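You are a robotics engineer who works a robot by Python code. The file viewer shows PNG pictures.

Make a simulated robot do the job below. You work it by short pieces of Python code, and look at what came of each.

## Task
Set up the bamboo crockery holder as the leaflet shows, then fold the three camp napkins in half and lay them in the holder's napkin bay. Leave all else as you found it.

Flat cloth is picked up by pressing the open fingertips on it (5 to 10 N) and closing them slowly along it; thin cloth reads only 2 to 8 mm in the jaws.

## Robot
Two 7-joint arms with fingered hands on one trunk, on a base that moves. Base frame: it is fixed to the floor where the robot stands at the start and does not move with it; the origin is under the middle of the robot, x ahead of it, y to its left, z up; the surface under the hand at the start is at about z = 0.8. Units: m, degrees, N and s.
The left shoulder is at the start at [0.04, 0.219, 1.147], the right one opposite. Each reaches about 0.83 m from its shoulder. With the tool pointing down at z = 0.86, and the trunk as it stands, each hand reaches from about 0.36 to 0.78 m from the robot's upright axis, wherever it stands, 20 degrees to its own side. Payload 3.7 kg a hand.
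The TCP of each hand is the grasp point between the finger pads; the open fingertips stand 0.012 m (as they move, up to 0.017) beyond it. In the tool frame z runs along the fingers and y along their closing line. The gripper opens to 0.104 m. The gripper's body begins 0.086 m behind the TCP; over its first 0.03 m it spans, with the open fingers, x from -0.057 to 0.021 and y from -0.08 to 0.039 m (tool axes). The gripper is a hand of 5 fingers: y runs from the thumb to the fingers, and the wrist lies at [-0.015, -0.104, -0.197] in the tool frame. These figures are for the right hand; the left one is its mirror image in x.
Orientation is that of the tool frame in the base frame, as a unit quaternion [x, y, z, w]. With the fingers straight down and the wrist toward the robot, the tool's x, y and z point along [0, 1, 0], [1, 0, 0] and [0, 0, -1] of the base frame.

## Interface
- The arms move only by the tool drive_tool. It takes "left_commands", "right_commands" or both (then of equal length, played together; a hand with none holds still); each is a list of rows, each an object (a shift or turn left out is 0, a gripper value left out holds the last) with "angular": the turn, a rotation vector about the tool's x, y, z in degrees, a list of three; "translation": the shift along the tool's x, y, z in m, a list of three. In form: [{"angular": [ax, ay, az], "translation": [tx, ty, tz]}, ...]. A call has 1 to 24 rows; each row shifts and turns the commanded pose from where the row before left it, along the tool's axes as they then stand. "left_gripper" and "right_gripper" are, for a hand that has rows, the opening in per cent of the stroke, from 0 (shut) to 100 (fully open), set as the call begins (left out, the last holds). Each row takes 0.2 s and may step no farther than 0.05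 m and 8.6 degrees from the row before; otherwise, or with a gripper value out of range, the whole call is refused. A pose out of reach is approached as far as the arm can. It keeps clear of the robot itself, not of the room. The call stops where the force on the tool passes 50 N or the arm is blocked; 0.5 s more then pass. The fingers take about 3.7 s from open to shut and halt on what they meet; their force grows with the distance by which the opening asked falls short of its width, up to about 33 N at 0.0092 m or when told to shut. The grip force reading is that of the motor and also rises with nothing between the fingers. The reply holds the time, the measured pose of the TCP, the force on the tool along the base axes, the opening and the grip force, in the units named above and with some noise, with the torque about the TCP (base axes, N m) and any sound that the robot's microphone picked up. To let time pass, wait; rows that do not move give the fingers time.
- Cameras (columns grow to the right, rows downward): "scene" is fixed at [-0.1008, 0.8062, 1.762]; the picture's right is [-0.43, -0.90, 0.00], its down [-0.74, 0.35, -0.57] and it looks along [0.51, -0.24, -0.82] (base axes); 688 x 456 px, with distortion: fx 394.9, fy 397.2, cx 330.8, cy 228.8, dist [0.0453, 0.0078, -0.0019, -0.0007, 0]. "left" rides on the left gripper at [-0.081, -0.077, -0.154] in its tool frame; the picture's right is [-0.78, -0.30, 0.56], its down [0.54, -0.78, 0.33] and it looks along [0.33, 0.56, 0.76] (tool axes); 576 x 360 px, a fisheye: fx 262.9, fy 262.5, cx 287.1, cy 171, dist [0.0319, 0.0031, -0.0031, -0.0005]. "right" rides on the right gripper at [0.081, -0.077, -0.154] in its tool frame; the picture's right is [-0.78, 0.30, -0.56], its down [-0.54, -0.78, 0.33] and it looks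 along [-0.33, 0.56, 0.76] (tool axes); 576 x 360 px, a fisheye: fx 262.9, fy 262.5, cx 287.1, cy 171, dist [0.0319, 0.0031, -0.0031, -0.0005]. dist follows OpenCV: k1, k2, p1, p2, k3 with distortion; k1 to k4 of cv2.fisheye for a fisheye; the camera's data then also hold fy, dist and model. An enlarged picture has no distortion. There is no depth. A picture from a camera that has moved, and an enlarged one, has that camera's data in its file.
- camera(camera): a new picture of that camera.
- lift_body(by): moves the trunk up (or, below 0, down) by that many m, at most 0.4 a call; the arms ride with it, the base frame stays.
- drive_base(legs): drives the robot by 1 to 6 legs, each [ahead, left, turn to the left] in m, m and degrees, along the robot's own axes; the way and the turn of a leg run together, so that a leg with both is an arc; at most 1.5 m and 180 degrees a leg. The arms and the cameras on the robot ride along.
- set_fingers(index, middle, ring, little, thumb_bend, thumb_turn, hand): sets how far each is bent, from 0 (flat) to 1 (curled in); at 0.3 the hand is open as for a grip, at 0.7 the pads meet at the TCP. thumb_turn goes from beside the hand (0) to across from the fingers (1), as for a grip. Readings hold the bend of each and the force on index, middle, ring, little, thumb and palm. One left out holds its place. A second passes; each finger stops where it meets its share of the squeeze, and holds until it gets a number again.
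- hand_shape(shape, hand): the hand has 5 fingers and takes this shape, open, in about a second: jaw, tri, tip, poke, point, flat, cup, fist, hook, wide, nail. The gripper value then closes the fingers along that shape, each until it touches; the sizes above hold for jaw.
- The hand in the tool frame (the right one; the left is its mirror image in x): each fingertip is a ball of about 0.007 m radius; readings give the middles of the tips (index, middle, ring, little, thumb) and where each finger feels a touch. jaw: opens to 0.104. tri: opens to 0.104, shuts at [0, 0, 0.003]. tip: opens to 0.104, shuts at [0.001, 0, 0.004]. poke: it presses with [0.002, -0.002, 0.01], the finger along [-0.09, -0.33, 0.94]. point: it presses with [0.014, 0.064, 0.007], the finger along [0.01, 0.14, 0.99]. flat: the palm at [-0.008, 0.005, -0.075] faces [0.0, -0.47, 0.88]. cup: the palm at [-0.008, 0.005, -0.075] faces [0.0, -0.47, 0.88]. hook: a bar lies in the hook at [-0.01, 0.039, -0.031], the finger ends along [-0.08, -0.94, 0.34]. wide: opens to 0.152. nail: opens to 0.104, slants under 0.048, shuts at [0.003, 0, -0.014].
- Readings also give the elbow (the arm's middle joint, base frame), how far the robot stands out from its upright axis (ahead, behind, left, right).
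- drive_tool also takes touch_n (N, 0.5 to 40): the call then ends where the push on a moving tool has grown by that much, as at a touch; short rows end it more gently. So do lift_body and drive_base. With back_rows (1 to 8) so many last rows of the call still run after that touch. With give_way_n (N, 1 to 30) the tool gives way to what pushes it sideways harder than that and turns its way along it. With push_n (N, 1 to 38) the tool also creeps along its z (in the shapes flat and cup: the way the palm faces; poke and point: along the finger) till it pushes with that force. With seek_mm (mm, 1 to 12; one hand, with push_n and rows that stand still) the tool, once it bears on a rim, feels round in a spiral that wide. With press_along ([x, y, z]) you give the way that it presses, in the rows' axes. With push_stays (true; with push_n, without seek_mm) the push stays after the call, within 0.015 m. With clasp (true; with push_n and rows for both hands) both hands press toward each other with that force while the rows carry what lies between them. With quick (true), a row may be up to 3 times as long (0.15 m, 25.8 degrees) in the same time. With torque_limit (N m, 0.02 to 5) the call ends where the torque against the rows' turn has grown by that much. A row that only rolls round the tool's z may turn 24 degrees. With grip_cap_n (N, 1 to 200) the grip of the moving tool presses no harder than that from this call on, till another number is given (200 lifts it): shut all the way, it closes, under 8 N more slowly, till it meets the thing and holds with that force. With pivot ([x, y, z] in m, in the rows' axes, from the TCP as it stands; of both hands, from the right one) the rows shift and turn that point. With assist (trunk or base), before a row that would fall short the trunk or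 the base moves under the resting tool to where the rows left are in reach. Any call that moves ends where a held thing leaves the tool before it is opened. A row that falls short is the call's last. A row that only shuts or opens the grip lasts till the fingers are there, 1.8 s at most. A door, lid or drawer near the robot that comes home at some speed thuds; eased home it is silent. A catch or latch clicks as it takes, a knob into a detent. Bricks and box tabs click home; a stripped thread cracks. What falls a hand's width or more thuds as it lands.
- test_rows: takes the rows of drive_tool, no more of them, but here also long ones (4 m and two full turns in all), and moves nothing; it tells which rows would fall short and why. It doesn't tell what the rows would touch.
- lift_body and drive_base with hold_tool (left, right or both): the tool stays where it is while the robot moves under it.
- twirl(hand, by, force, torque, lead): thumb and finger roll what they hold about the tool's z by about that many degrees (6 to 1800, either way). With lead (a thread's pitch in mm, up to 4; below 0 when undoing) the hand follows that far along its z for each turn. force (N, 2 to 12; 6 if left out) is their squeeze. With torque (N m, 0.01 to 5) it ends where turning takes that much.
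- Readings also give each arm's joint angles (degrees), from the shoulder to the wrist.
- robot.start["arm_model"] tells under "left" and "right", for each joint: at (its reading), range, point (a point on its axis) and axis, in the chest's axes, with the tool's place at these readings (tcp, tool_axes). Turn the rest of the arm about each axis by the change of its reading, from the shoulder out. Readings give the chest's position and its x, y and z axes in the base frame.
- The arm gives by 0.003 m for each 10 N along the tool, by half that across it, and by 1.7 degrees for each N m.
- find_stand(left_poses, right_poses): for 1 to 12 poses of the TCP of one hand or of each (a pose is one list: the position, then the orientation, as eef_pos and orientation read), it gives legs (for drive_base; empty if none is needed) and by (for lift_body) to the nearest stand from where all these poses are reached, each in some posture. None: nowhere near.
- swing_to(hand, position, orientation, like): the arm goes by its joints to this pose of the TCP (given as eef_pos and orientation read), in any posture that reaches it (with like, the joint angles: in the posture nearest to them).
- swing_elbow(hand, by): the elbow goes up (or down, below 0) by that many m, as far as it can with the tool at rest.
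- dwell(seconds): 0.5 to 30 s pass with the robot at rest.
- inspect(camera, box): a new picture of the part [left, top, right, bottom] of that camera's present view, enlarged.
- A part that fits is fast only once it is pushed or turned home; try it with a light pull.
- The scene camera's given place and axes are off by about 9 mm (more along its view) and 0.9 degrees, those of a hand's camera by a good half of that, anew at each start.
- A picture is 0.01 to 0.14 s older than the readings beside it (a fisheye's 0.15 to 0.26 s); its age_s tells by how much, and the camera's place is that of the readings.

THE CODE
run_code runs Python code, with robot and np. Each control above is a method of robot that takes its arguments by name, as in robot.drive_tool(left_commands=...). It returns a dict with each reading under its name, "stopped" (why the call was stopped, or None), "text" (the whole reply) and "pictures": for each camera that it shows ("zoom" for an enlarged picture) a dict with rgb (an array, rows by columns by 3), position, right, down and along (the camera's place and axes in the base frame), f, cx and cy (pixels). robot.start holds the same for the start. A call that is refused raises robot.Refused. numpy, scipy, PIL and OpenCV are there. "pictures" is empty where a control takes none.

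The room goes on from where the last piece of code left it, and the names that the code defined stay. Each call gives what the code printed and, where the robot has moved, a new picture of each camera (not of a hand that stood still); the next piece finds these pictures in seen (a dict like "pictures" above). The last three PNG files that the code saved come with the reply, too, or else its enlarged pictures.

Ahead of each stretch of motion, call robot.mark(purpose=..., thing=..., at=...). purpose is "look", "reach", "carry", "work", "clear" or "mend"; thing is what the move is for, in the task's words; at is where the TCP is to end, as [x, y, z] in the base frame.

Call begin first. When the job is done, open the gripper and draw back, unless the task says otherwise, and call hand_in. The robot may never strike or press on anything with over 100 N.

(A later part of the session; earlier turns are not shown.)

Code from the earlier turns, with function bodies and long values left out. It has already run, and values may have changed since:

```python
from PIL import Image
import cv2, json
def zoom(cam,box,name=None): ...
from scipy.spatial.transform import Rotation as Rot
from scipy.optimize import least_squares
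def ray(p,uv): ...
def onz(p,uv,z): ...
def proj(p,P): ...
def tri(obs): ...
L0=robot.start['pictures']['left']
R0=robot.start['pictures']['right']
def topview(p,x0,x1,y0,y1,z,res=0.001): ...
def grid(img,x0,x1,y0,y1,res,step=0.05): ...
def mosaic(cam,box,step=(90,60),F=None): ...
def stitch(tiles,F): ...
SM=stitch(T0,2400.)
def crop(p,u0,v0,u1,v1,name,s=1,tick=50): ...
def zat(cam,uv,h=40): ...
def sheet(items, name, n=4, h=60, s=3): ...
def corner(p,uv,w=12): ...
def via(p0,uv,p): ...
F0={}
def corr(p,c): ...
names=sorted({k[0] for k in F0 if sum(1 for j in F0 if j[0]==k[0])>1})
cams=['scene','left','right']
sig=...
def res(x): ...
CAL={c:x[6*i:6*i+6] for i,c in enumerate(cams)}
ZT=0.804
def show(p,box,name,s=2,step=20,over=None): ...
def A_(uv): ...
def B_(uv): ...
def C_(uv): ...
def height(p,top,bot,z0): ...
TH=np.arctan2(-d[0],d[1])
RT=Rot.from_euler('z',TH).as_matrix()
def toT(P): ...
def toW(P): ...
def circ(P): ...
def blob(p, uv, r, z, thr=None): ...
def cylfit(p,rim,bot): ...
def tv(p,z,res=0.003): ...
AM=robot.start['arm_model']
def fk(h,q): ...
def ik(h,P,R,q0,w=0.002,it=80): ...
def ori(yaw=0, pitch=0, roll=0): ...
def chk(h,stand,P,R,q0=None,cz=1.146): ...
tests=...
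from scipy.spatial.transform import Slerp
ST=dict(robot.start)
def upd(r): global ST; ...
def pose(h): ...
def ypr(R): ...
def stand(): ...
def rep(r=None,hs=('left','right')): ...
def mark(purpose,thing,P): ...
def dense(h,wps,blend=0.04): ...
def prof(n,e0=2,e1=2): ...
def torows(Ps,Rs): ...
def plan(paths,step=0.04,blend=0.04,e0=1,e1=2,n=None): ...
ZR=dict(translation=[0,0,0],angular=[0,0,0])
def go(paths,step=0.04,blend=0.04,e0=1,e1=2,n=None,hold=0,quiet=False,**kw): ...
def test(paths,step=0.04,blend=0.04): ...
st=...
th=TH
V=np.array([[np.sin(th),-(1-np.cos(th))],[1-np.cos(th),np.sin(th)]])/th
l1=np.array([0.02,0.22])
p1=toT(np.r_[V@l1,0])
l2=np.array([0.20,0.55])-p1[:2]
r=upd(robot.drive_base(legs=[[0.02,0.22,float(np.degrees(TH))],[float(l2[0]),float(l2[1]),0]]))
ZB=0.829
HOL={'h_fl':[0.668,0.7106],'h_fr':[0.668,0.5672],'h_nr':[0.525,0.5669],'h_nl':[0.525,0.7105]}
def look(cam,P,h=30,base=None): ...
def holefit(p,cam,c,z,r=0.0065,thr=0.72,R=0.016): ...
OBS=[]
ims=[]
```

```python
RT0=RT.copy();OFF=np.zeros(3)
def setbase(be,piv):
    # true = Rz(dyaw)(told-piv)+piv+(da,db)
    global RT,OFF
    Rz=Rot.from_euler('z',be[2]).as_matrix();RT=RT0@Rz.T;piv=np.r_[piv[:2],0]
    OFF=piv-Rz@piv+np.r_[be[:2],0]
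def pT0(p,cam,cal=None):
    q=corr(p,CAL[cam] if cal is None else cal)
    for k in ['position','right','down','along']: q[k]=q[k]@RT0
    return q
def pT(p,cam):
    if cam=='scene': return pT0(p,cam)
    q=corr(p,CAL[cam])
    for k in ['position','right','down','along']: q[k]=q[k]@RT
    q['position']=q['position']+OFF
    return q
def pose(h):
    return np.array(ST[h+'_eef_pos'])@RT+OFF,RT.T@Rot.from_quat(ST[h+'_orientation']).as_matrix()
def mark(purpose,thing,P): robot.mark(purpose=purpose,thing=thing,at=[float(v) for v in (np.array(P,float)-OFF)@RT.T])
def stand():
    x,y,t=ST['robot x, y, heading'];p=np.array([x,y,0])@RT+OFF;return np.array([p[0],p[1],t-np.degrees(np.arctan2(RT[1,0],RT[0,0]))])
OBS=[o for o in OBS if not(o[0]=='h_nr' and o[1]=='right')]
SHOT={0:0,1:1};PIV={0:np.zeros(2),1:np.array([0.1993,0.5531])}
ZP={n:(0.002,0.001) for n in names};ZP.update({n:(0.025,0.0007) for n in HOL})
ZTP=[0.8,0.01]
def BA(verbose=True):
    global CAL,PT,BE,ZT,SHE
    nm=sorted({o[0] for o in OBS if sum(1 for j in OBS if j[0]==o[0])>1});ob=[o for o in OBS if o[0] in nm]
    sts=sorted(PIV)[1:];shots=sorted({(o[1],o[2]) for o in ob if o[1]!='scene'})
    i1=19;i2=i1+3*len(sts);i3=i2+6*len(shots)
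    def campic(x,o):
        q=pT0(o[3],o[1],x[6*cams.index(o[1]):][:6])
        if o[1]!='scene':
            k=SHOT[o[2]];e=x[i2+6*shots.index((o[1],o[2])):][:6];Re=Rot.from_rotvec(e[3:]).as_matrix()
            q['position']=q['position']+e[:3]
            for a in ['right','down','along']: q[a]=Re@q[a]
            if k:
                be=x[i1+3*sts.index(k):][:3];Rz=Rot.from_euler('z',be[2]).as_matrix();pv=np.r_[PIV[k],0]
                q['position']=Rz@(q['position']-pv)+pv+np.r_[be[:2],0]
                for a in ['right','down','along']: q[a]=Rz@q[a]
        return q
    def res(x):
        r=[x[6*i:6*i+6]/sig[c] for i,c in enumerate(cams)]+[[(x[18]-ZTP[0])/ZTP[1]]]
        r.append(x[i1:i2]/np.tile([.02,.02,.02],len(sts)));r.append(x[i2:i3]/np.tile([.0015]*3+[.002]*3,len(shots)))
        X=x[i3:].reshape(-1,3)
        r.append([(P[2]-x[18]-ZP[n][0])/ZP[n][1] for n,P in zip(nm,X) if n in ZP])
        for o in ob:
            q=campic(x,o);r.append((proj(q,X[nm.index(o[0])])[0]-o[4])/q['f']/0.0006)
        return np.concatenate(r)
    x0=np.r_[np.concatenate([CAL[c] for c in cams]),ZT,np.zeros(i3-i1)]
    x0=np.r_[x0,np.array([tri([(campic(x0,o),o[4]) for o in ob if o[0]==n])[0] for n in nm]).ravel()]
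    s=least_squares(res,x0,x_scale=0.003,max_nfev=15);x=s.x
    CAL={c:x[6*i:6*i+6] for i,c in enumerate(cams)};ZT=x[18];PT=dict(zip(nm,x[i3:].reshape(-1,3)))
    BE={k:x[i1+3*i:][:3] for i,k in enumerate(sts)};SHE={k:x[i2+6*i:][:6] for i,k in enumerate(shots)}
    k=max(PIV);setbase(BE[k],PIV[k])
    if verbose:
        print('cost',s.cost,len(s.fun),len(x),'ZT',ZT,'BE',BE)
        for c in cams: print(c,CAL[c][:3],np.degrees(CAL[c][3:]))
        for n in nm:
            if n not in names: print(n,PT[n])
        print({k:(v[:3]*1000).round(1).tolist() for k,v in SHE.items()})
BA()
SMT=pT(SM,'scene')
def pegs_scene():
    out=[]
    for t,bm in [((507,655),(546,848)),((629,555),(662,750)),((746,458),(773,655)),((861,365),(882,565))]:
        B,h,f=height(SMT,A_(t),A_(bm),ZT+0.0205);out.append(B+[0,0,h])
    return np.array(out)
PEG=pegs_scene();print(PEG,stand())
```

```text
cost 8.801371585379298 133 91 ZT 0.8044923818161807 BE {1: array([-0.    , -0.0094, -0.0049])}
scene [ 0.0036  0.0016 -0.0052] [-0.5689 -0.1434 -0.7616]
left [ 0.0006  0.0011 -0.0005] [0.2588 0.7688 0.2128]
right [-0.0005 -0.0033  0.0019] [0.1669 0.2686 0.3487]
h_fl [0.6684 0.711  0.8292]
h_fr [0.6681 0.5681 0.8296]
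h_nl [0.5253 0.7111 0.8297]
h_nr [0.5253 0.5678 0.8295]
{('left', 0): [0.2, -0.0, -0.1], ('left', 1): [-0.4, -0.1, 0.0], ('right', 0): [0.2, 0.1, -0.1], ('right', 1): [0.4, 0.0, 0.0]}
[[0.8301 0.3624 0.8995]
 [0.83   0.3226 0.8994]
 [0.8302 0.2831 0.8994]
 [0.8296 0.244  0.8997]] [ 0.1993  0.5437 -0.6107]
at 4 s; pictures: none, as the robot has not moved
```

```python
GO=np.array([-0.0025,0.001,0])
R=ori();P=PEG[3]-R@GO;P[2]=0.928
mark('reach','peg 1',[P[0],P[1],0.864])
test({'right':[(P+[-0.03,0.05,0.035],R),(P,R)]})
r=go({'right':[(P+[-0.03,0.05,0.035],R),(P,R)]},right_gripper=42)
print(r['text'])
```

```text
11 every row is in reach
right fingertips at the last pose, as now bent (base frame): [[0.694, 0.612, 0.925], [0.702, 0.597, 0.924], [0.709, 0.581, 0.928], [0.714, 0.567, 0.947], [0.591, 0.557, 0.926]]
stopped: None t 7.6 {"right joints allow a turn about the tool's z of": [100.0, -10.0]}
right P [0.827  0.2444 0.9284] ypr [-0.1 -0.1  0.2] F [-0.3 -0.1  0.1] T [ 0.01 -0.04  0.01] gap 0.0439 gf 0.0 ff [0.0, 0.1, 0.0, 0.0, 0.0, 0.1] q [80.7, 48.1, -79.0, 79.7, -116.8, 61.3, -145.0]
time_s: 7.6
left_eef_pos: [0.0307, 1.1176, 1.0609]
left_orientation: [0.54, 0.842, 0.003, 0.0]
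left_contact_force: [-0.1, 0.2, 0.0]
left_ft_torque: [-0.03, -0.01, -0.01]
left_finger_gap: 0.1037
left_finger_force: 0.1
left_shape: jaw
left_bend: [0.3, 0.3, 0.3, 0.3, 0.3, 0.97]
left_finger forces: [0.0, 0.1, 0.0, 0.1, 0.1, 0.0]
left_fingertips: [[-0.0061, 0.0575, 0.0031], [0.0114, 0.0582, 0.003], [0.0275, 0.0599, 0.0006], [0.0434, 0.0574, -0.0192], [0.0002, -0.059, 0.002]]
left_joint angles: [64.7, 124.3, -51.7, 127.7, 104.7, -57.6, 10.8]
left_elbow: [-0.3479, 0.9901, 1.2287]
right_eef_pos: [0.644, 0.5811, 0.9284]
right_orientation: [0.537, 0.843, 0.0, -0.002]
right_contact_force: [-0.2, -0.2, 0.1]
right_ft_torque: [0.02, -0.03, 0.01]
right_finger_gap: 0.0439
right_finger_force: 0.0
right_shape: jaw
right_bend: [0.53, 0.53, 0.53, 0.53, 0.53, 1.0]
right_finger forces: [0.0, 0.1, 0.0, 0.0, 0.0, 0.1]
right_fingertips: [[0.0058, 0.0293, 0.0045], [-0.0113, 0.0289, 0.0044], [-0.027, 0.03, 0.0001], [-0.0429, 0.0313, -0.0116], [-0.0008, -0.0305, 0.0026]]
right_joint angles: [80.7, 48.1, -79.0, 79.7, -116.8, 61.3, -145.0]
right_elbow: [0.372, 0.293, 1.114]
right joints allow a turn about the tool's z of: [100.0, -10.0]
trunk travel left (down, up): [-0.384, 0.088]
robot x, y, heading: [-0.0514, 0.5858, 24.5]
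stands out: [0.7, 0.36, 0.56, 0.51]
chest position: [-0.0499, 0.5881, 1.1463]
chest axes: [[0.9111, 0.4121, -0.0008], [-0.4121, 0.9111, -0.0005], [0.0005, 0.0008, 1.0]]
at 8 s; pictures: scene, right
```

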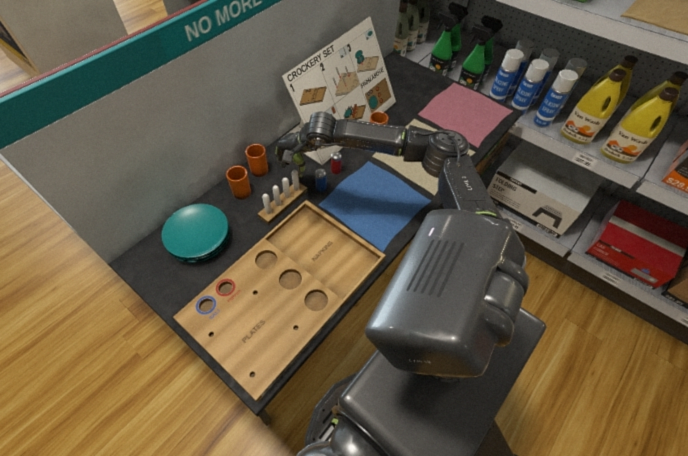

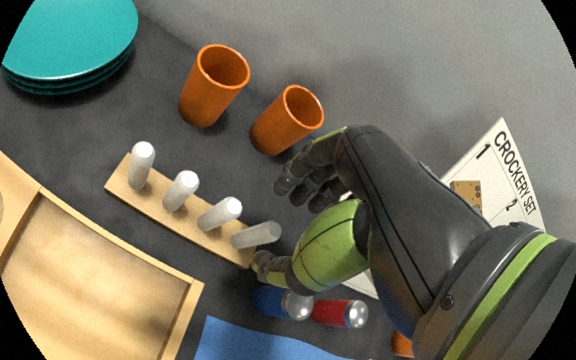

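```python
def ring(c,r,n=40,R=np.eye(3)):
    t=np.linspace(0,2*np.pi,n,endpoint=False);return np.array(c)+np.c_[r*np.cos(t),r*np.sin(t),0*t]@R.T
def tips(h):
    P,R=pose(h);return P+np.array(ST[h+'_fingertips'])@R.T
def balls(p,C,r=0.007):
    out=[]
    for c in C:
        d=c-p['position'];d/=np.linalg.norm(d);u=np.cross(d,[0,0,1.]);u/=np.linalg.norm(u);out.append(ring(c,r,24,np.c_[u,np.cross(d,u),d]))
    return out
def full(p,name,over=None,s=2):
    H,W=p['rgb'].shape[:2];return show(p,[0,0,W,H],name,s=s,step=20,over=over)
Z1=zoom('right',[110,120,330,300]);z=pT(Z1,'right')
ov=[ring(p,0.0058) for p in PEG]+[ring([p[0],p[1],ZT+0.0205],0.009) for p in PEG]+balls(z,tips('right'))
full(z,'a.png',ov)
Z2=zoom('scene',[255,115,345,225]);z=pT(Z2,'scene')
full(z,'b.png',[ring(p,0.0058) for p in PEG]+balls(z,tips('right')));
```

```text
at 8 s; pictures: a.png, b.png
```

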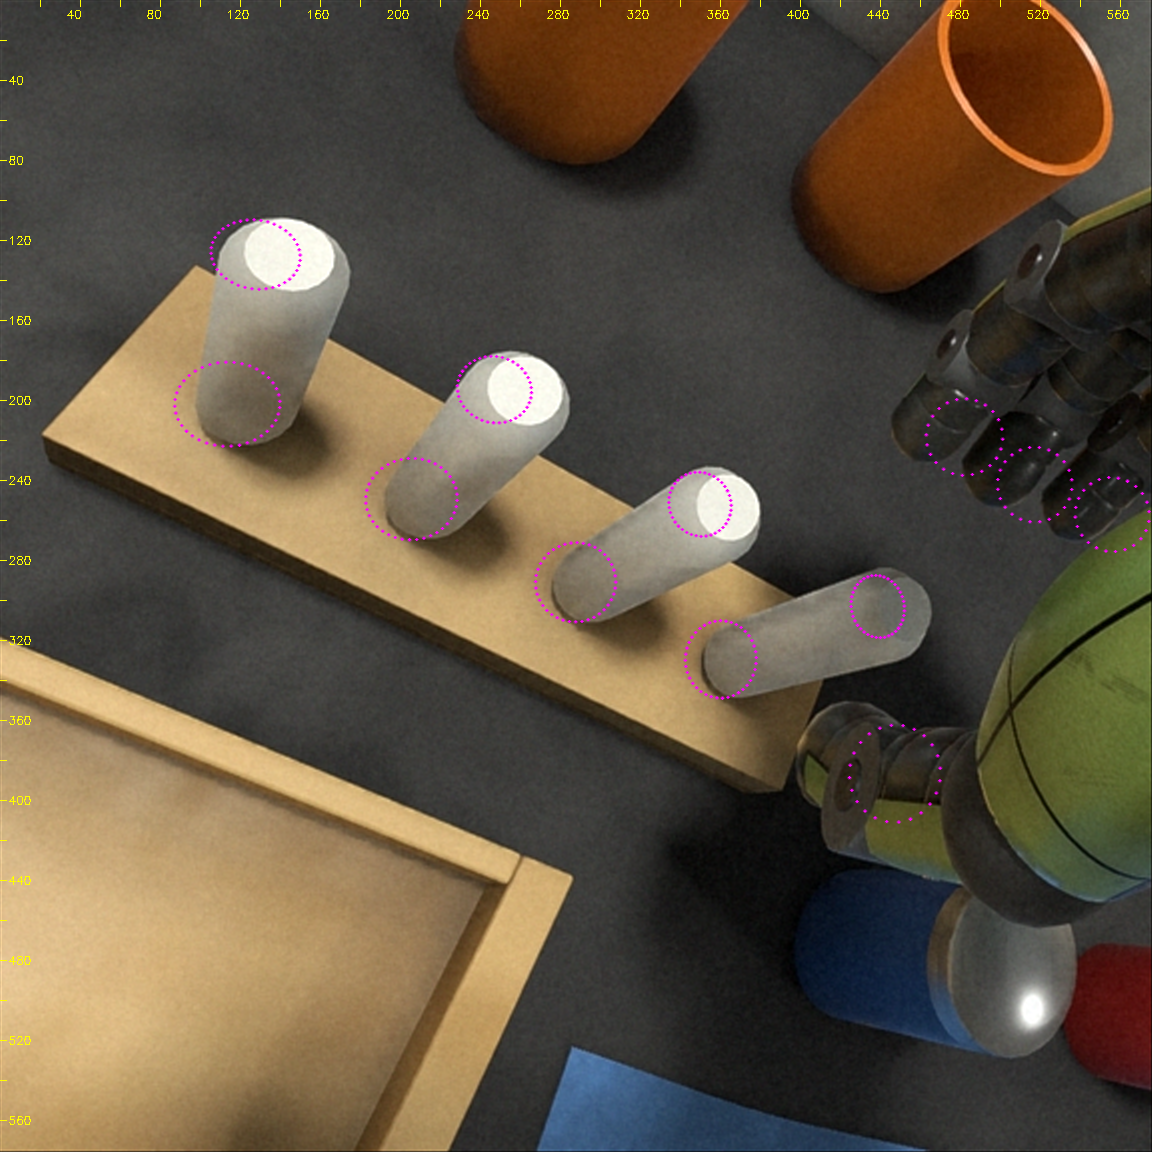

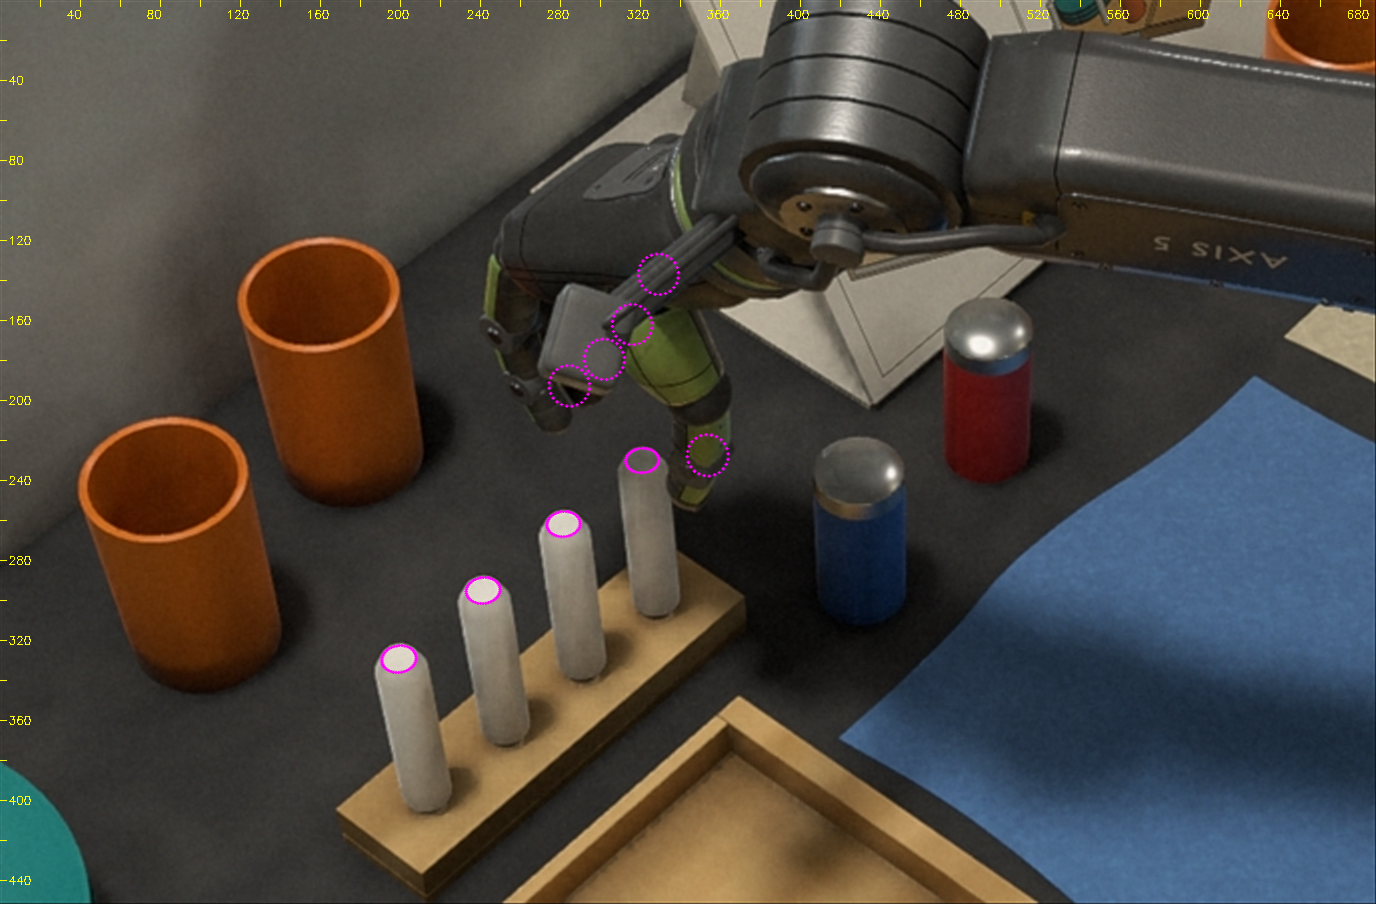

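```python
def toolcam(p,h,cal=None):
    # camera in the tool frame
    q=corr(p,CAL[h] if cal is None else cal);P=np.array(ST[h+'_eef_pos']);R=Rot.from_quat(ST[h+'_orientation']).as_matrix()
    q['position']=(q['position']-P)@R
    for k in ['right','down','along']: q[k]=q[k]@R
    return q
ims=[]
for h,box in [('right',[235,150,345,290]),('left',[215,120,345,330])]:
    z=zoom(h,box);q=toolcam(z,h,np.zeros(6));print(h,q['position'],z['f'])
    ims.append(full(q,None,balls(q,np.array(ST[h+'_fingertips'])),s=1.3))
Image.fromarray(np.hstack(ims)).save('a.png')
ims=[]
for h,p in [('right',R0),('left',L0)]:
    q=corr(p,np.zeros(6));P=np.array(robot.start[h+'_eef_pos']);R=Rot.from_quat(robot.start[h+'_orientation']).as_matrix()
    C=P+np.array(robot.start[h+'_fingertips'])@R.T
    ims.append(show(q,[200,110,380,330],None,s=4,over=balls(q,C)))
Image.fromarray(np.hstack(ims)).save('b.png')
z=pT(zoom('scene',[270,135,320,180]),'scene');full(z,'c.png',[ring(p,0.0058) for p in PEG]+balls(z,tips('right')));
```

```text
right [ 0.082  -0.0772 -0.1546] 1006.1
left [-0.081  -0.0779 -0.1545] 638.7
at 8 s; pictures: a.png, b.png, c.png
```

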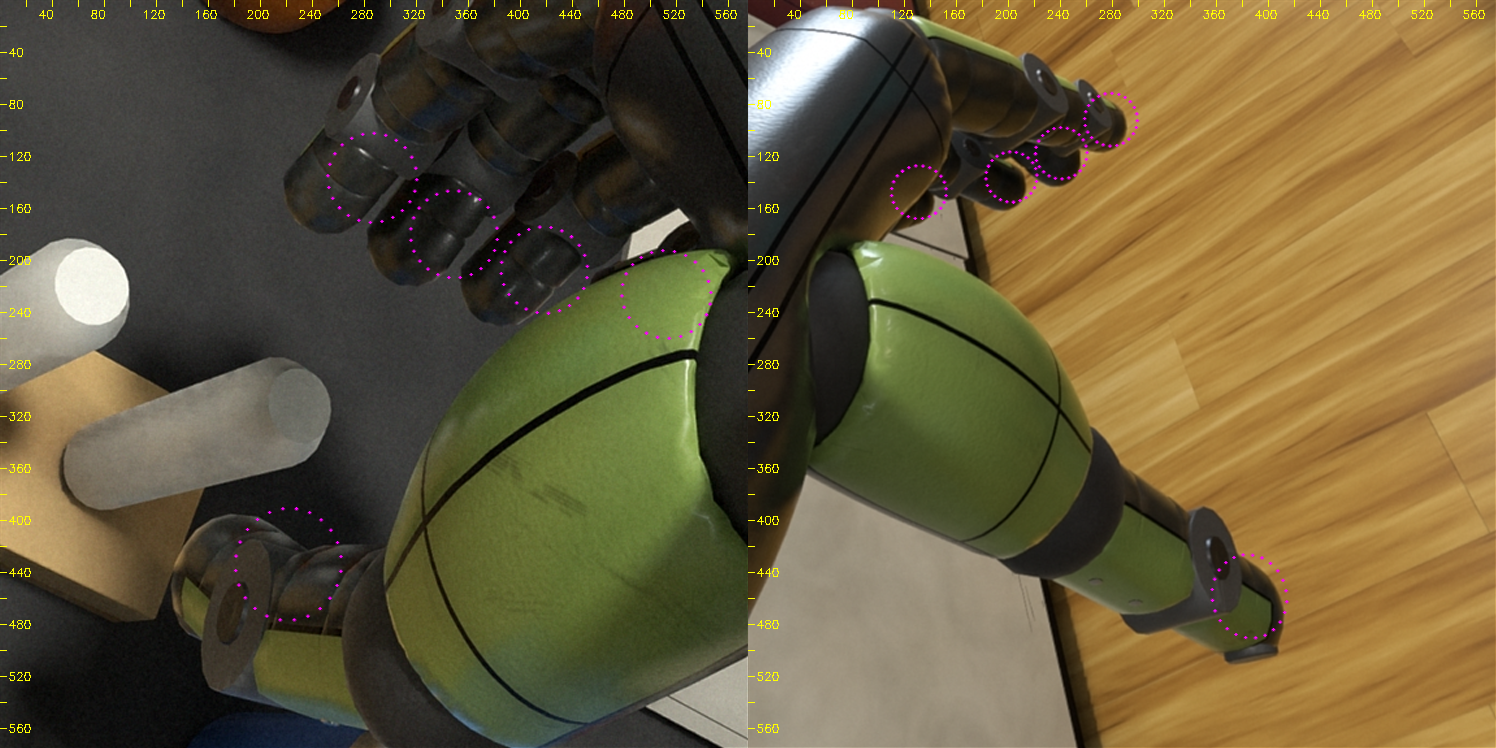

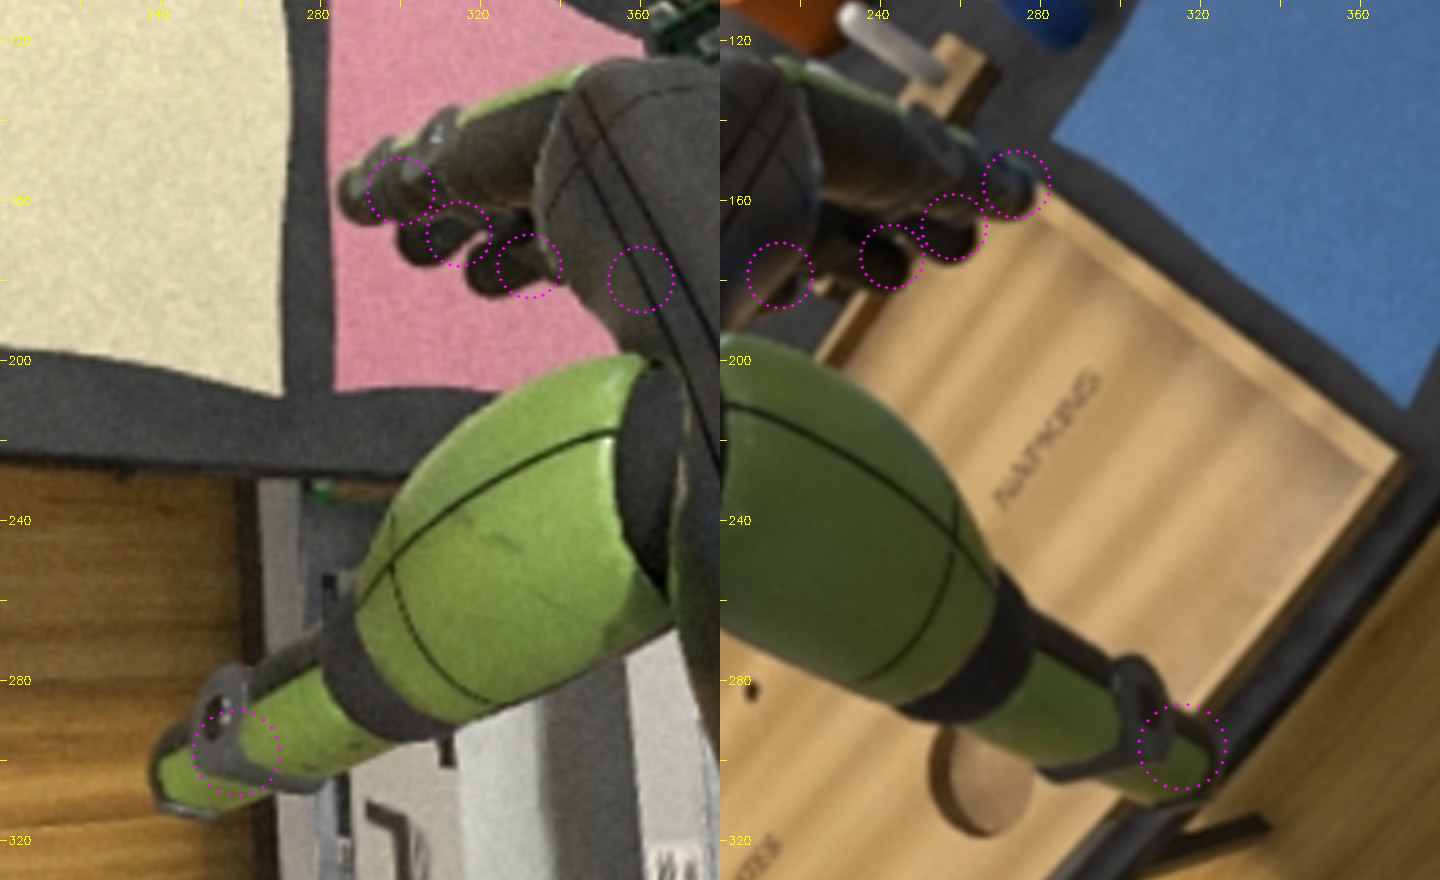

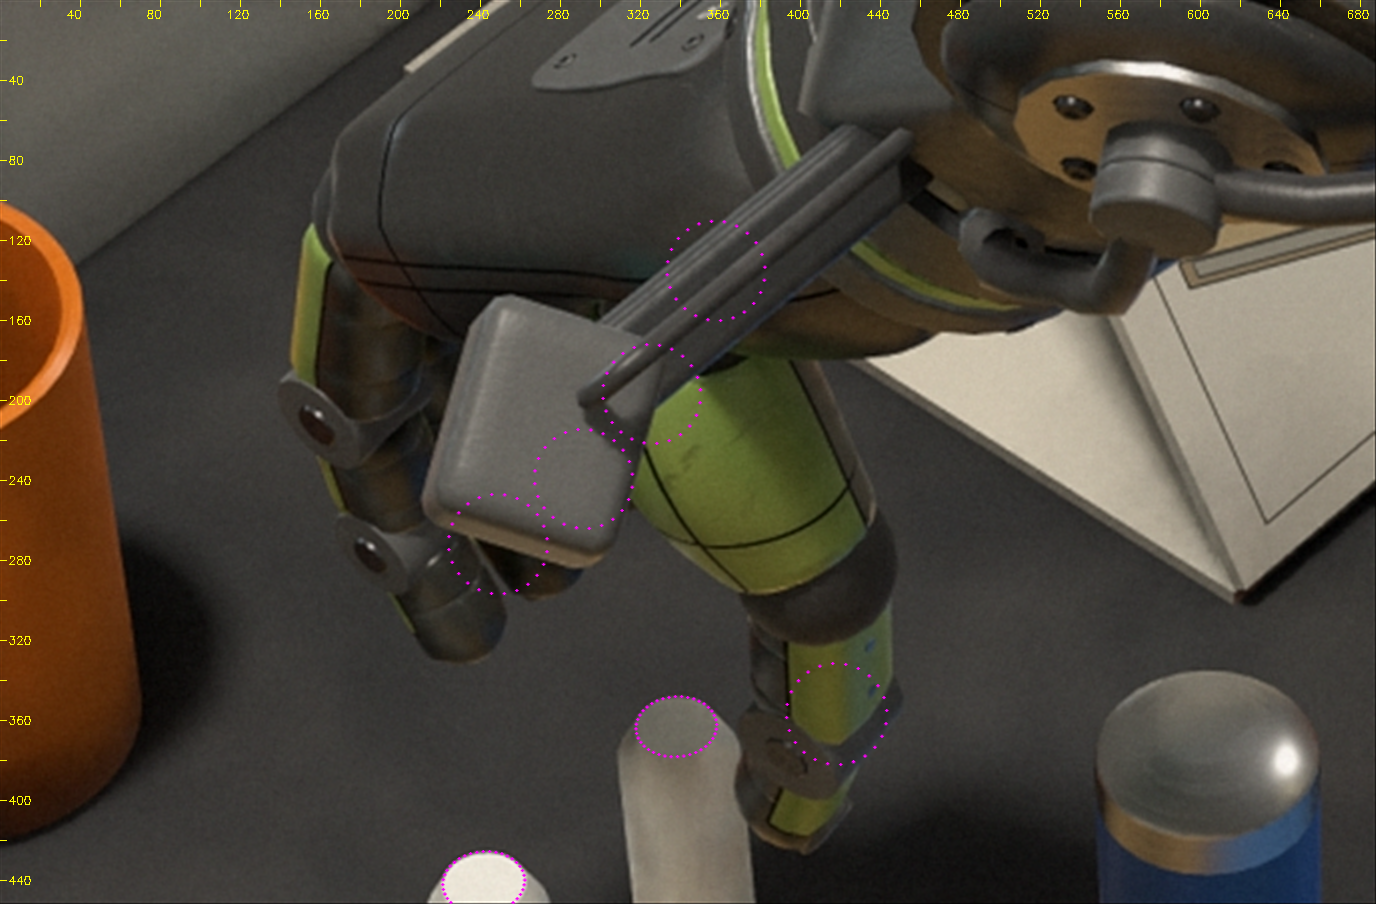

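```python
import copy
STATE={0:dict(robot.start),2:copy.deepcopy(ST)}
s1=copy.deepcopy(ST);s1['right_joint angles']=[88.7,15.0,-80.3,107.5,-125.4,98.6,-93.5];STATE[1]=s1
SHOT[2]=1
ZR2=zoom('right',[235,150,345,290]);ZL2=zoom('left',[215,120,345,330]);ZS2=zoom('scene',[270,135,320,180])
ims=[]
for h,box in [('right',[2300,320,2620,620]),('left',[1660,760,2060,1160])]:
    S=robot.start;C=(np.array(S[h+'_eef_pos'])+np.array(S[h+'_fingertips'])@Rot.from_quat(S[h+'_orientation']).as_matrix().T)@RT0
    im=show(SMT,box,None,s=700/(box[3]-box[1]),over=balls(SMT,C));ims.append(im[:699])
Image.fromarray(np.hstack(ims)).save('a.png')
def topblob(p,uv,r=30):
    u,v=[int(a) for a in uv];g=cv2.GaussianBlur(p['rgb'][v-r:v+r,u-r:u+r].astype(np.float32).mean(2),(0,0),0.7)
    c=np.median(g[r-4:r+4,r-4:r+4]);m=(g>c-14).astype(np.uint8);m=cv2.morphologyEx(m,cv2.MORPH_OPEN,np.ones((5,5)))
    n,l=cv2.connectedComponents(m);ys,xs=np.nonzero(l==l[r,r]);return np.array([xs.mean()+u-r,ys.mean()+v-r]),len(xs)
for i,uv in enumerate([(145,127),(263,195),(364,253)]):
    c,a=topblob(Z1,uv);print(c,a);OBS.append(('peg%d'%i,'right',2,Z1,c))
OBS.append(('peg3','right',2,Z1,np.array([452.,307.])))
for i,uv in enumerate([(507,655),(629,555),(746,458),(861,365)]):
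    c,a=topblob(SM,A_(uv),22);print(c,A_(uv),a);OBS.append(('peg%d'%i,'scene',0,SM,c))
for n,a,b_ in [('rack0',(415,877),(196,265)),('rack1',(541,970),(42,432)),('bfr',(1003,711),(573,877)),('bayfr',(988,752),(507,884))]:
    OBS.append((n,'scene',0,SM,A_(a)));OBS.append((n,'right',2,Z1,np.array(b_)/2))
OBS.append(('blue_fl','right',2,Z1,np.array([572,1047])/2))
sheet([(o[0]+o[1],o[3],o[4]) for o in OBS[-17:]],'b.png',n=6,h=36,s=3)
```

```text
[144.4109 127.3151] 1190
[262.29   195.0959] 938
[363.5206 253.5086] 753
[1053.3201  847.6261] [1053.5  847.5] 353
[1114.0848  797.9727] [1114.5  797.5] 330
[1173.0757  749.6814] [1173.  749.] 317
[1230.3512  702.6789] [1230.5  702.5] 299
at 8 s; pictures: a.png, b.png
```

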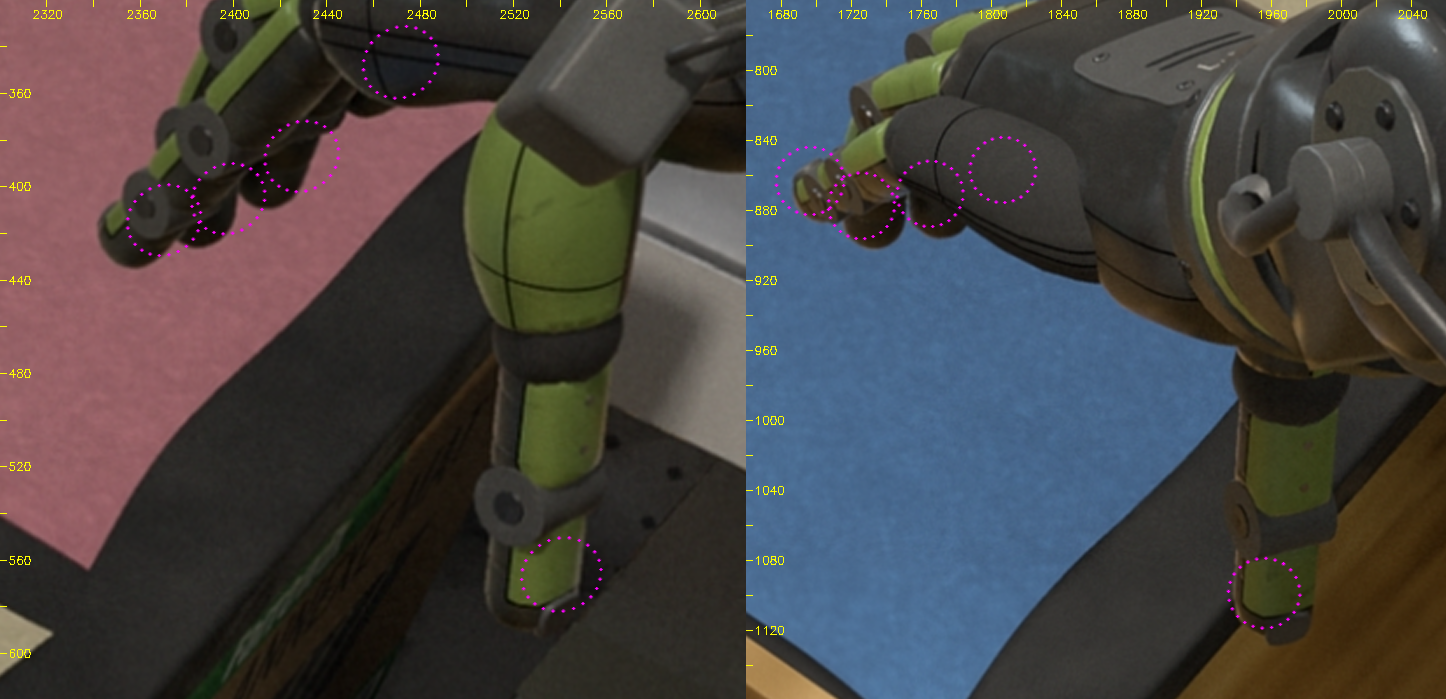

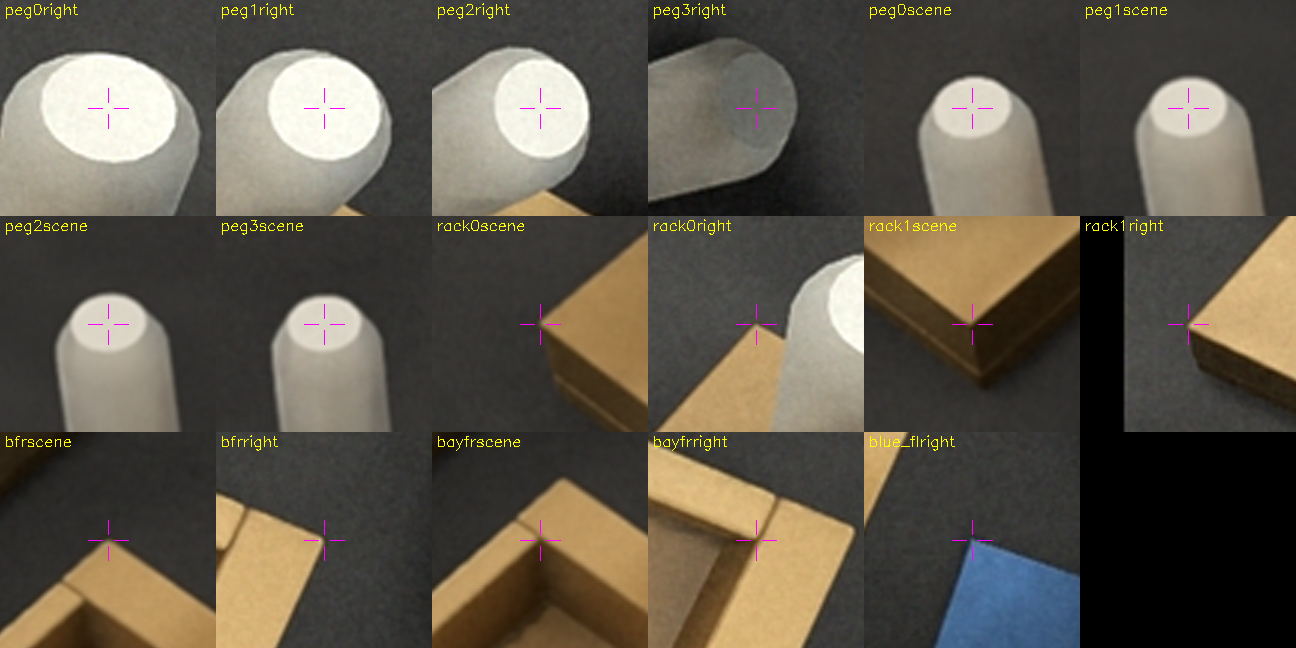

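```python
TIPO=[] # (hand,finger,cam,shot,pic,uv,sigma_m)
for f,uv in [(0,(320,195)),(1,(403,247)),(2,(497,287)),(4,(222,562))]: TIPO.append(('right',f,'right',2,ZR2,np.array(uv)/1.3,.001))
for f,uv in [(0,(356,130)),(1,(309,163)),(2,(254,187)),(4,(501,615))]: TIPO.append(('left',f,'left',2,ZL2,np.array(uv)/1.3,.001))
for f,uv in [(0,(362,200)),(1,(422,242)),(2,(490,272)),(4,(188,778))]: TIPO.append(('right',f,'right',0,R0,np.array(uv)/4+[200,110],.0012))
for f,uv in [(0,(462,618)),(4,(797,805))]: TIPO.append(('right',f,'scene',2,ZS2,np.array(uv)/2,.001))
for f,uv in [(0,(133,236)),(1,(204,217)),(2,(272,178)),(4,(522,595))]: TIPO.append(('right',f,'scene',0,SM,np.array(uv)/(700/300)+[2300,320],.001))
for f,uv in [(1,(874-746,219)),(2,(939-746,209)),(4,(1273-746,605))]: TIPO.append(('left',f,'scene',0,SM,np.array(uv)/(700/400)+[1660,760],.0012))
def jac(h,S):
    # world(table, told) twist of each joint
    p,r,pts,ax=fk(h,S[h+'_joint angles']);Rc=RT0.T@np.array(S['chest axes']).T;pc=np.array(S['chest position'])@RT0
    return pts@Rc.T+pc,ax@Rc.T
def armerr(J,k,e=np.zeros(6),P0=np.zeros(3)):
    pts,ax=J;w=k[:7]@ax;t=-(k[:7,None]*np.cross(ax,pts)).sum(0)+k[7:10]
    t=t+e[:3]-np.cross(e[3:],P0);w=w+e[3:]
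    Rm=Rot.from_rotvec(w).as_matrix();t=t+np.cross(w,P0)-(Rm@P0-P0)
    return Rm,t
def baseT(be,piv):
    Rz=Rot.from_euler('z',be[2]).as_matrix();pv=np.r_[piv[:2],0];return Rz,pv-Rz@pv+np.r_[be[:2],0]
KA={'left':np.zeros(10),'right':np.zeros(10)};VT=np.zeros(1);ZOB=[]
def BA(verbose=True):
    global CAL,PT,BE,ZT,SHE,KA,VT
    nm=sorted({o[0] for o in OBS if sum(1 for j in OBS if j[0]==o[0])>1});ob=[o for o in OBS if o[0] in nm]
    sts=sorted(PIV)[1:];shots=sorted({(o[1],o[2]) for o in ob if o[1]!='scene'}|{(o[0],o[3]) for o in TIPO}|{(o[0],o[1]) for o in ZOB})
    JJ={k:jac(k[0],STATE[k[1]]) for k in shots}
    i1=40;i2=i1+3*len(sts);i3=i2+6*len(shots)
    def Ts(x):
        out={}
        for i,k in enumerate(shots):
            Rm,t=armerr(JJ[k],x[19:29] if k[0]=='left' else x[29:39],x[i2+6*i:][:6],JJ[k][0][6]);s=SHOT[k[1]]
            if s:
                Rz,tz=baseT(x[i1+3*sts.index(s):][:3],PIV[s]);Rm,t=Rz@Rm,Rz@t+tz
            out[k]=(Rm,t)
        return out
    def campic(x,T,cam,shot,p):
        q=pT0(p,cam,x[6*cams.index(cam):][:6])
        if cam!='scene':
            Rm,t=T[cam,shot];q['position']=Rm@q['position']+t
            for a in ['right','down','along']: q[a]=Rm@q[a]
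        return q
    def res(x):
        T=Ts(x)
        r=[x[6*i:6*i+6]/sig[c] for i,c in enumerate(cams)]+[[(x[18]-ZTP[0])/ZTP[1]],x[19:39]/np.tile([.004]*7+[.0015]*3,2),[x[39]/.002]]
        r.append(x[i1:i2]/np.tile([.02,.02,.01],len(sts)));r.append(x[i2:i3]/np.tile([.0007]*3+[.0015]*3,len(shots)))
        X=x[i3:].reshape(-1,3)
        r.append([(P[2]-x[18]-ZP[n][0])/ZP[n][1] for n,P in zip(nm,X) if n in ZP])
        for o in ob:
            q=campic(x,T,o[1],o[2],o[3]);r.append((proj(q,X[nm.index(o[0])])[0]-o[4])/q['f']/(0.0004 if o[1]=='scene' else 0.001))
        for h,f,cam,shot,p,uv,sg in TIPO:
            S=STATE[shot];C=(np.array(S[h+'_eef_pos'])+Rot.from_quat(S[h+'_orientation']).apply(np.array(S[h+'_fingertips'][f])+[0,0,x[39]]))@RT0
            Rm,t=T[h,shot];C=Rm@C+t;q=campic(x,T,cam,shot,p)
            r.append((proj(q,C)[0]-uv)/q['f']*np.linalg.norm(C-q['position'])/sg)
        for h,shot,loc,dz,sg in ZOB:
            S=STATE[shot];C=(np.array(S[h+'_eef_pos'])+Rot.from_quat(S[h+'_orientation']).apply(loc))@RT0;Rm,t=T[h,shot]
            r.append([((Rm@C+t)[2]-x[18]-dz)/sg])
        return np.concatenate(r)
    x0=np.r_[np.concatenate([CAL[c] for c in cams]),ZT,KA['left'],KA['right'],VT,np.concatenate([BE.get(k,np.zeros(3)) for k in sts]),np.zeros(i3-i2)]
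    T=Ts(x0);x0=np.r_[x0,np.array([tri([(campic(x0,T,o[1],o[2],o[3]),o[4]) for o in ob if o[0]==n])[0] for n in nm]).ravel()]
    s=least_squares(res,x0,x_scale=0.003,max_nfev=7);x=s.x
    CAL={c:x[6*i:6*i+6] for i,c in enumerate(cams)};ZT=x[18];PT=dict(zip(nm,x[i3:].reshape(-1,3)));KA={'left':x[19:29],'right':x[29:39]};VT=x[39:40]
    BE={k:x[i1+3*i:][:3] for i,k in enumerate(sts)};SHE={k:x[i2+6*i:][:6] for i,k in enumerate(shots)}
    if verbose:
        print('cost',s.cost,len(s.fun),len(x),'ZT',ZT,'BE',BE,'VT',VT,'maxres',np.abs(s.fun).max(),np.abs(s.fun).argmax())
        for c in cams: print(c,CAL[c][:3],np.degrees(CAL[c][3:]))
        for h in KA: print(h,np.degrees(KA[h][:7]),KA[h][7:])
        for n in nm:
            if n not in names: print(n,PT[n])
        print({k:(v[:3]*1000).round(1).tolist() for k,v in SHE.items()})
def errT(h,S=None):
    S=ST if S is None else S
    J=jac(h,S);Rm,t=armerr(J,KA[h],P0=J[0][6]);k=max(PIV);Rz,tz=baseT(BE[k],PIV[k]);return Rz@Rm,Rz@t+tz
def pose(h,S=None):
    S=ST if S is None else S
    Rm,t=errT(h,S);return Rm@(np.array(S[h+'_eef_pos'])@RT0)+t,Rm@RT0.T@Rot.from_quat(S[h+'_orientation']).as_matrix()
def pT(p,cam,S=None):
    q=pT0(p,cam)
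    if cam!='scene':
        Rm,t=errT(cam,S);q['position']=Rm@q['position']+t
        for a in ['right','down','along']: q[a]=Rm@q[a]
    return q
import time;t0=time.time();BA();setbase(BE[1],PIV[1]);print(time.time()-t0)
rep()
z=pT(Z1,'right');PEG=np.array([PT['peg%d'%i] for i in range(4)])
full(z,'a.png',[ring(p,0.0058) for p in PEG]+[ring([p[0],p[1],ZT+0.0205],0.009) for p in PEG]+balls(z,tips('right')),s=1.5)
z=pT(ZS2,'scene');full(z,'b.png',[ring(p,0.0058) for p in PEG]+balls(z,tips('right')),s=1);
```

```text
cost 178.99370060111096 242 148 ZT 0.8004169954829818 BE {1: array([ 0.0022, -0.0026, -0.002 ])} VT [0.0008] maxres 12.32746922750473 236
scene [ 0.0024  0.     -0.0135] [-0.4014 -0.0962 -0.4643]
left [-0.0004 -0.0013  0.0015] [0.3825 0.6192 0.1675]
right [ 0.0066 -0.0011  0.0031] [0.1536 0.2464 0.163 ]
left [ 0.0335 -0.1919  0.0183  0.2329  0.19    0.0299 -0.0266] [-0.0005 -0.0008  0.0004]
right [-0.0774  0.1083 -0.0793 -0.123  -0.3051  0.2155  0.1838] [ 0.0008  0.0008 -0.0007]
bayfr [0.7735 0.2657 0.8259]
bfr [0.779  0.254  0.8266]
h_fl [0.6763 0.7107 0.8252]
h_fr [0.6753 0.5656 0.8257]
h_nl [0.531  0.7115 0.8254]
h_nr [0.5304 0.5661 0.8255]
peg0 [0.8358 0.3577 0.9006]
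peg1 [0.8357 0.3178 0.9004]
peg2 [0.8353 0.2782 0.9008]
peg3 [0.8327 0.24   0.9043]
rack0 [0.8574 0.3829 0.8206]
rack1 [0.8139 0.3831 0.8214]
{('left', 0): [-0.1, 0.1, 0.1], ('left', 1): [-0.0, -0.2, 0.0], ('left', 2): [0.0, 0.0, 0.0], ('right', 0): [0.1, -0.1, 0.3], ('right', 1): [0.4, -0.2, 0.1], ('right', 2): [-0.3, 0.4, -0.5]}
2.6528615951538086
left P [0.5001 0.9945 1.0606] ypr [-0.7  0.3 -0. ] F [-0.   0.2  0. ] T [-0.03  0.   -0.01] gap 0.1037 gf 0.1 ff [0.0, 0.1, 0.0, 0.1, 0.1, 0.0] q [64.7, 124.3, -51.7, 127.7, 104.7, -57.6, 10.8]
right P [0.8305 0.2505 0.9262] ypr [-0.4 -0.3 -0.1] F [-0.3 -0.1  0.1] T [ 0.01 -0.04  0.01] gap 0.0439 gf 0.0 ff [0.0, 0.1, 0.0, 0.0, 0.0, 0.1] q [80.7, 48.1, -79.0, 79.7, -116.8, 61.3, -145.0]
at 8 s; pictures: a.png, b.png
```

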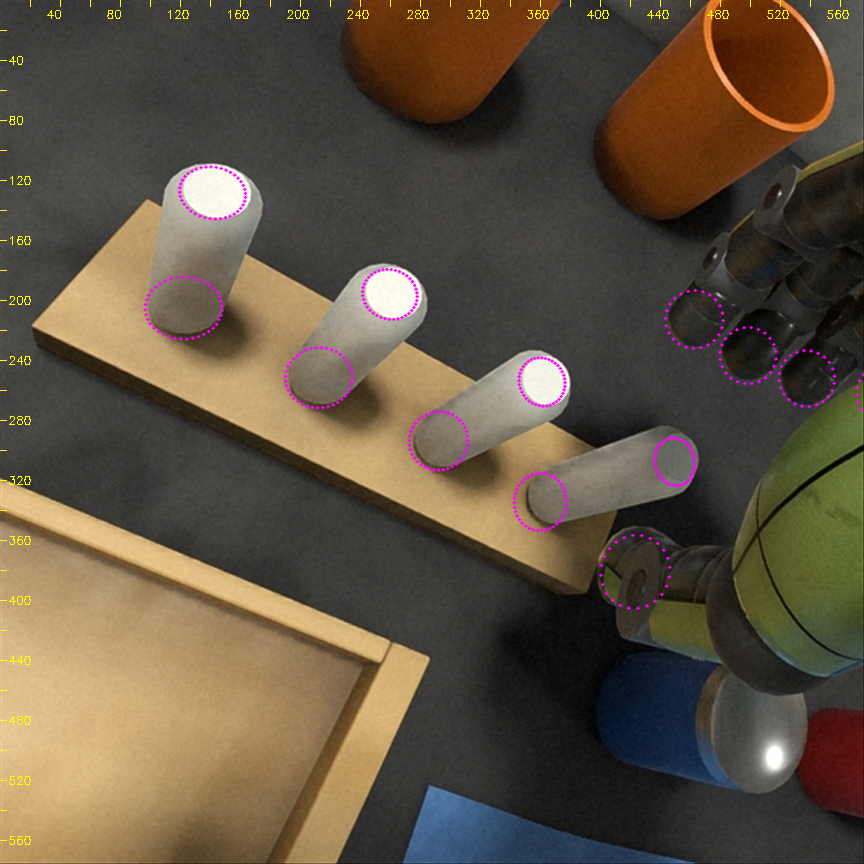

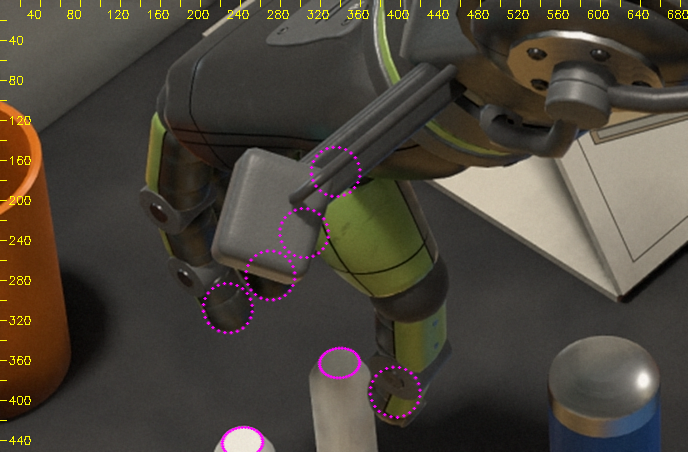

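```python
TIPO[-3]=('left',2)+TIPO[-3][2:];TIPO[-2]=('left',1)+TIPO[-2][2:]
for i in range(4): ZP['peg%d'%i]=(0.0985,0.0015)
BA();setbase(BE[1],PIV[1]);rep()
z=pT(Z1,'right');PEG=np.array([PT['peg%d'%i] for i in range(4)])
full(z,'a.png',[ring(p,0.0058) for p in PEG]+[ring([p[0],p[1],ZT+0.0205],0.009) for p in PEG]+balls(z,tips('right')),s=1.5);
```

```text
cost 30.56784553853961 246 148 ZT 0.8008595854124163 BE {1: array([ 0.002 , -0.0033, -0.0017])} VT [0.0009] maxres 3.215680395361819 211
scene [ 0.0024 -0.     -0.0125] [-0.4059 -0.0729 -0.4752]
left [-0.0002 -0.0014  0.0015] [0.3637 0.5594 0.1613]
right [ 0.0069 -0.0011  0.003 ] [0.1653 0.184  0.1764]
left [ 0.0285 -0.2176  0.0024  0.2432  0.2191  0.0301 -0.0276] [-0.0005 -0.0007  0.0004]
right [-0.0999  0.0862 -0.0883 -0.128  -0.3078  0.2412  0.1909] [ 0.0008  0.0007 -0.0007]
bayfr [0.7732 0.2652 0.8254]
bfr [0.7788 0.2535 0.826 ]
h_fl [0.6757 0.7101 0.8256]
h_fr [0.6748 0.5652 0.8261]
h_nl [0.5306 0.7109 0.8258]
h_nr [0.5301 0.5657 0.8259]
peg0 [0.8358 0.3573 0.8999]
peg1 [0.8357 0.3173 0.8995]
peg2 [0.8355 0.2774 0.8996]
peg3 [0.8341 0.2378 0.9005]
rack0 [0.8571 0.3825 0.8203]
rack1 [0.8136 0.3827 0.821 ]
{('left', 0): [-0.1, 0.1, 0.0], ('left', 1): [-0.1, -0.2, 0.0], ('left', 2): [0.0, 0.0, -0.0], ('right', 0): [0.1, -0.1, 0.4], ('right', 1): [0.3, -0.2, 0.1], ('right', 2): [-0.3, 0.4, -0.6]}
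left P [0.4999 0.9935 1.0605] ypr [-0.7  0.2 -0.1] F [-0.   0.2  0. ] T [-0.03  0.   -0.01] gap 0.1037 gf 0.1 ff [0.0, 0.1, 0.0, 0.1, 0.1, 0.0] q [64.7, 124.3, -51.7, 127.7, 104.7, -57.6, 10.8]
right P [0.8303 0.25   0.9258] ypr [-0.4 -0.3 -0.1] F [-0.3 -0.1  0.1] T [ 0.01 -0.04  0.01] gap 0.0439 gf 0.0 ff [0.0, 0.1, 0.0, 0.0, 0.0, 0.1] q [80.7, 48.1, -79.0, 79.7, -116.8, 61.3, -145.0]
at 8 s; pictures: a.png
```

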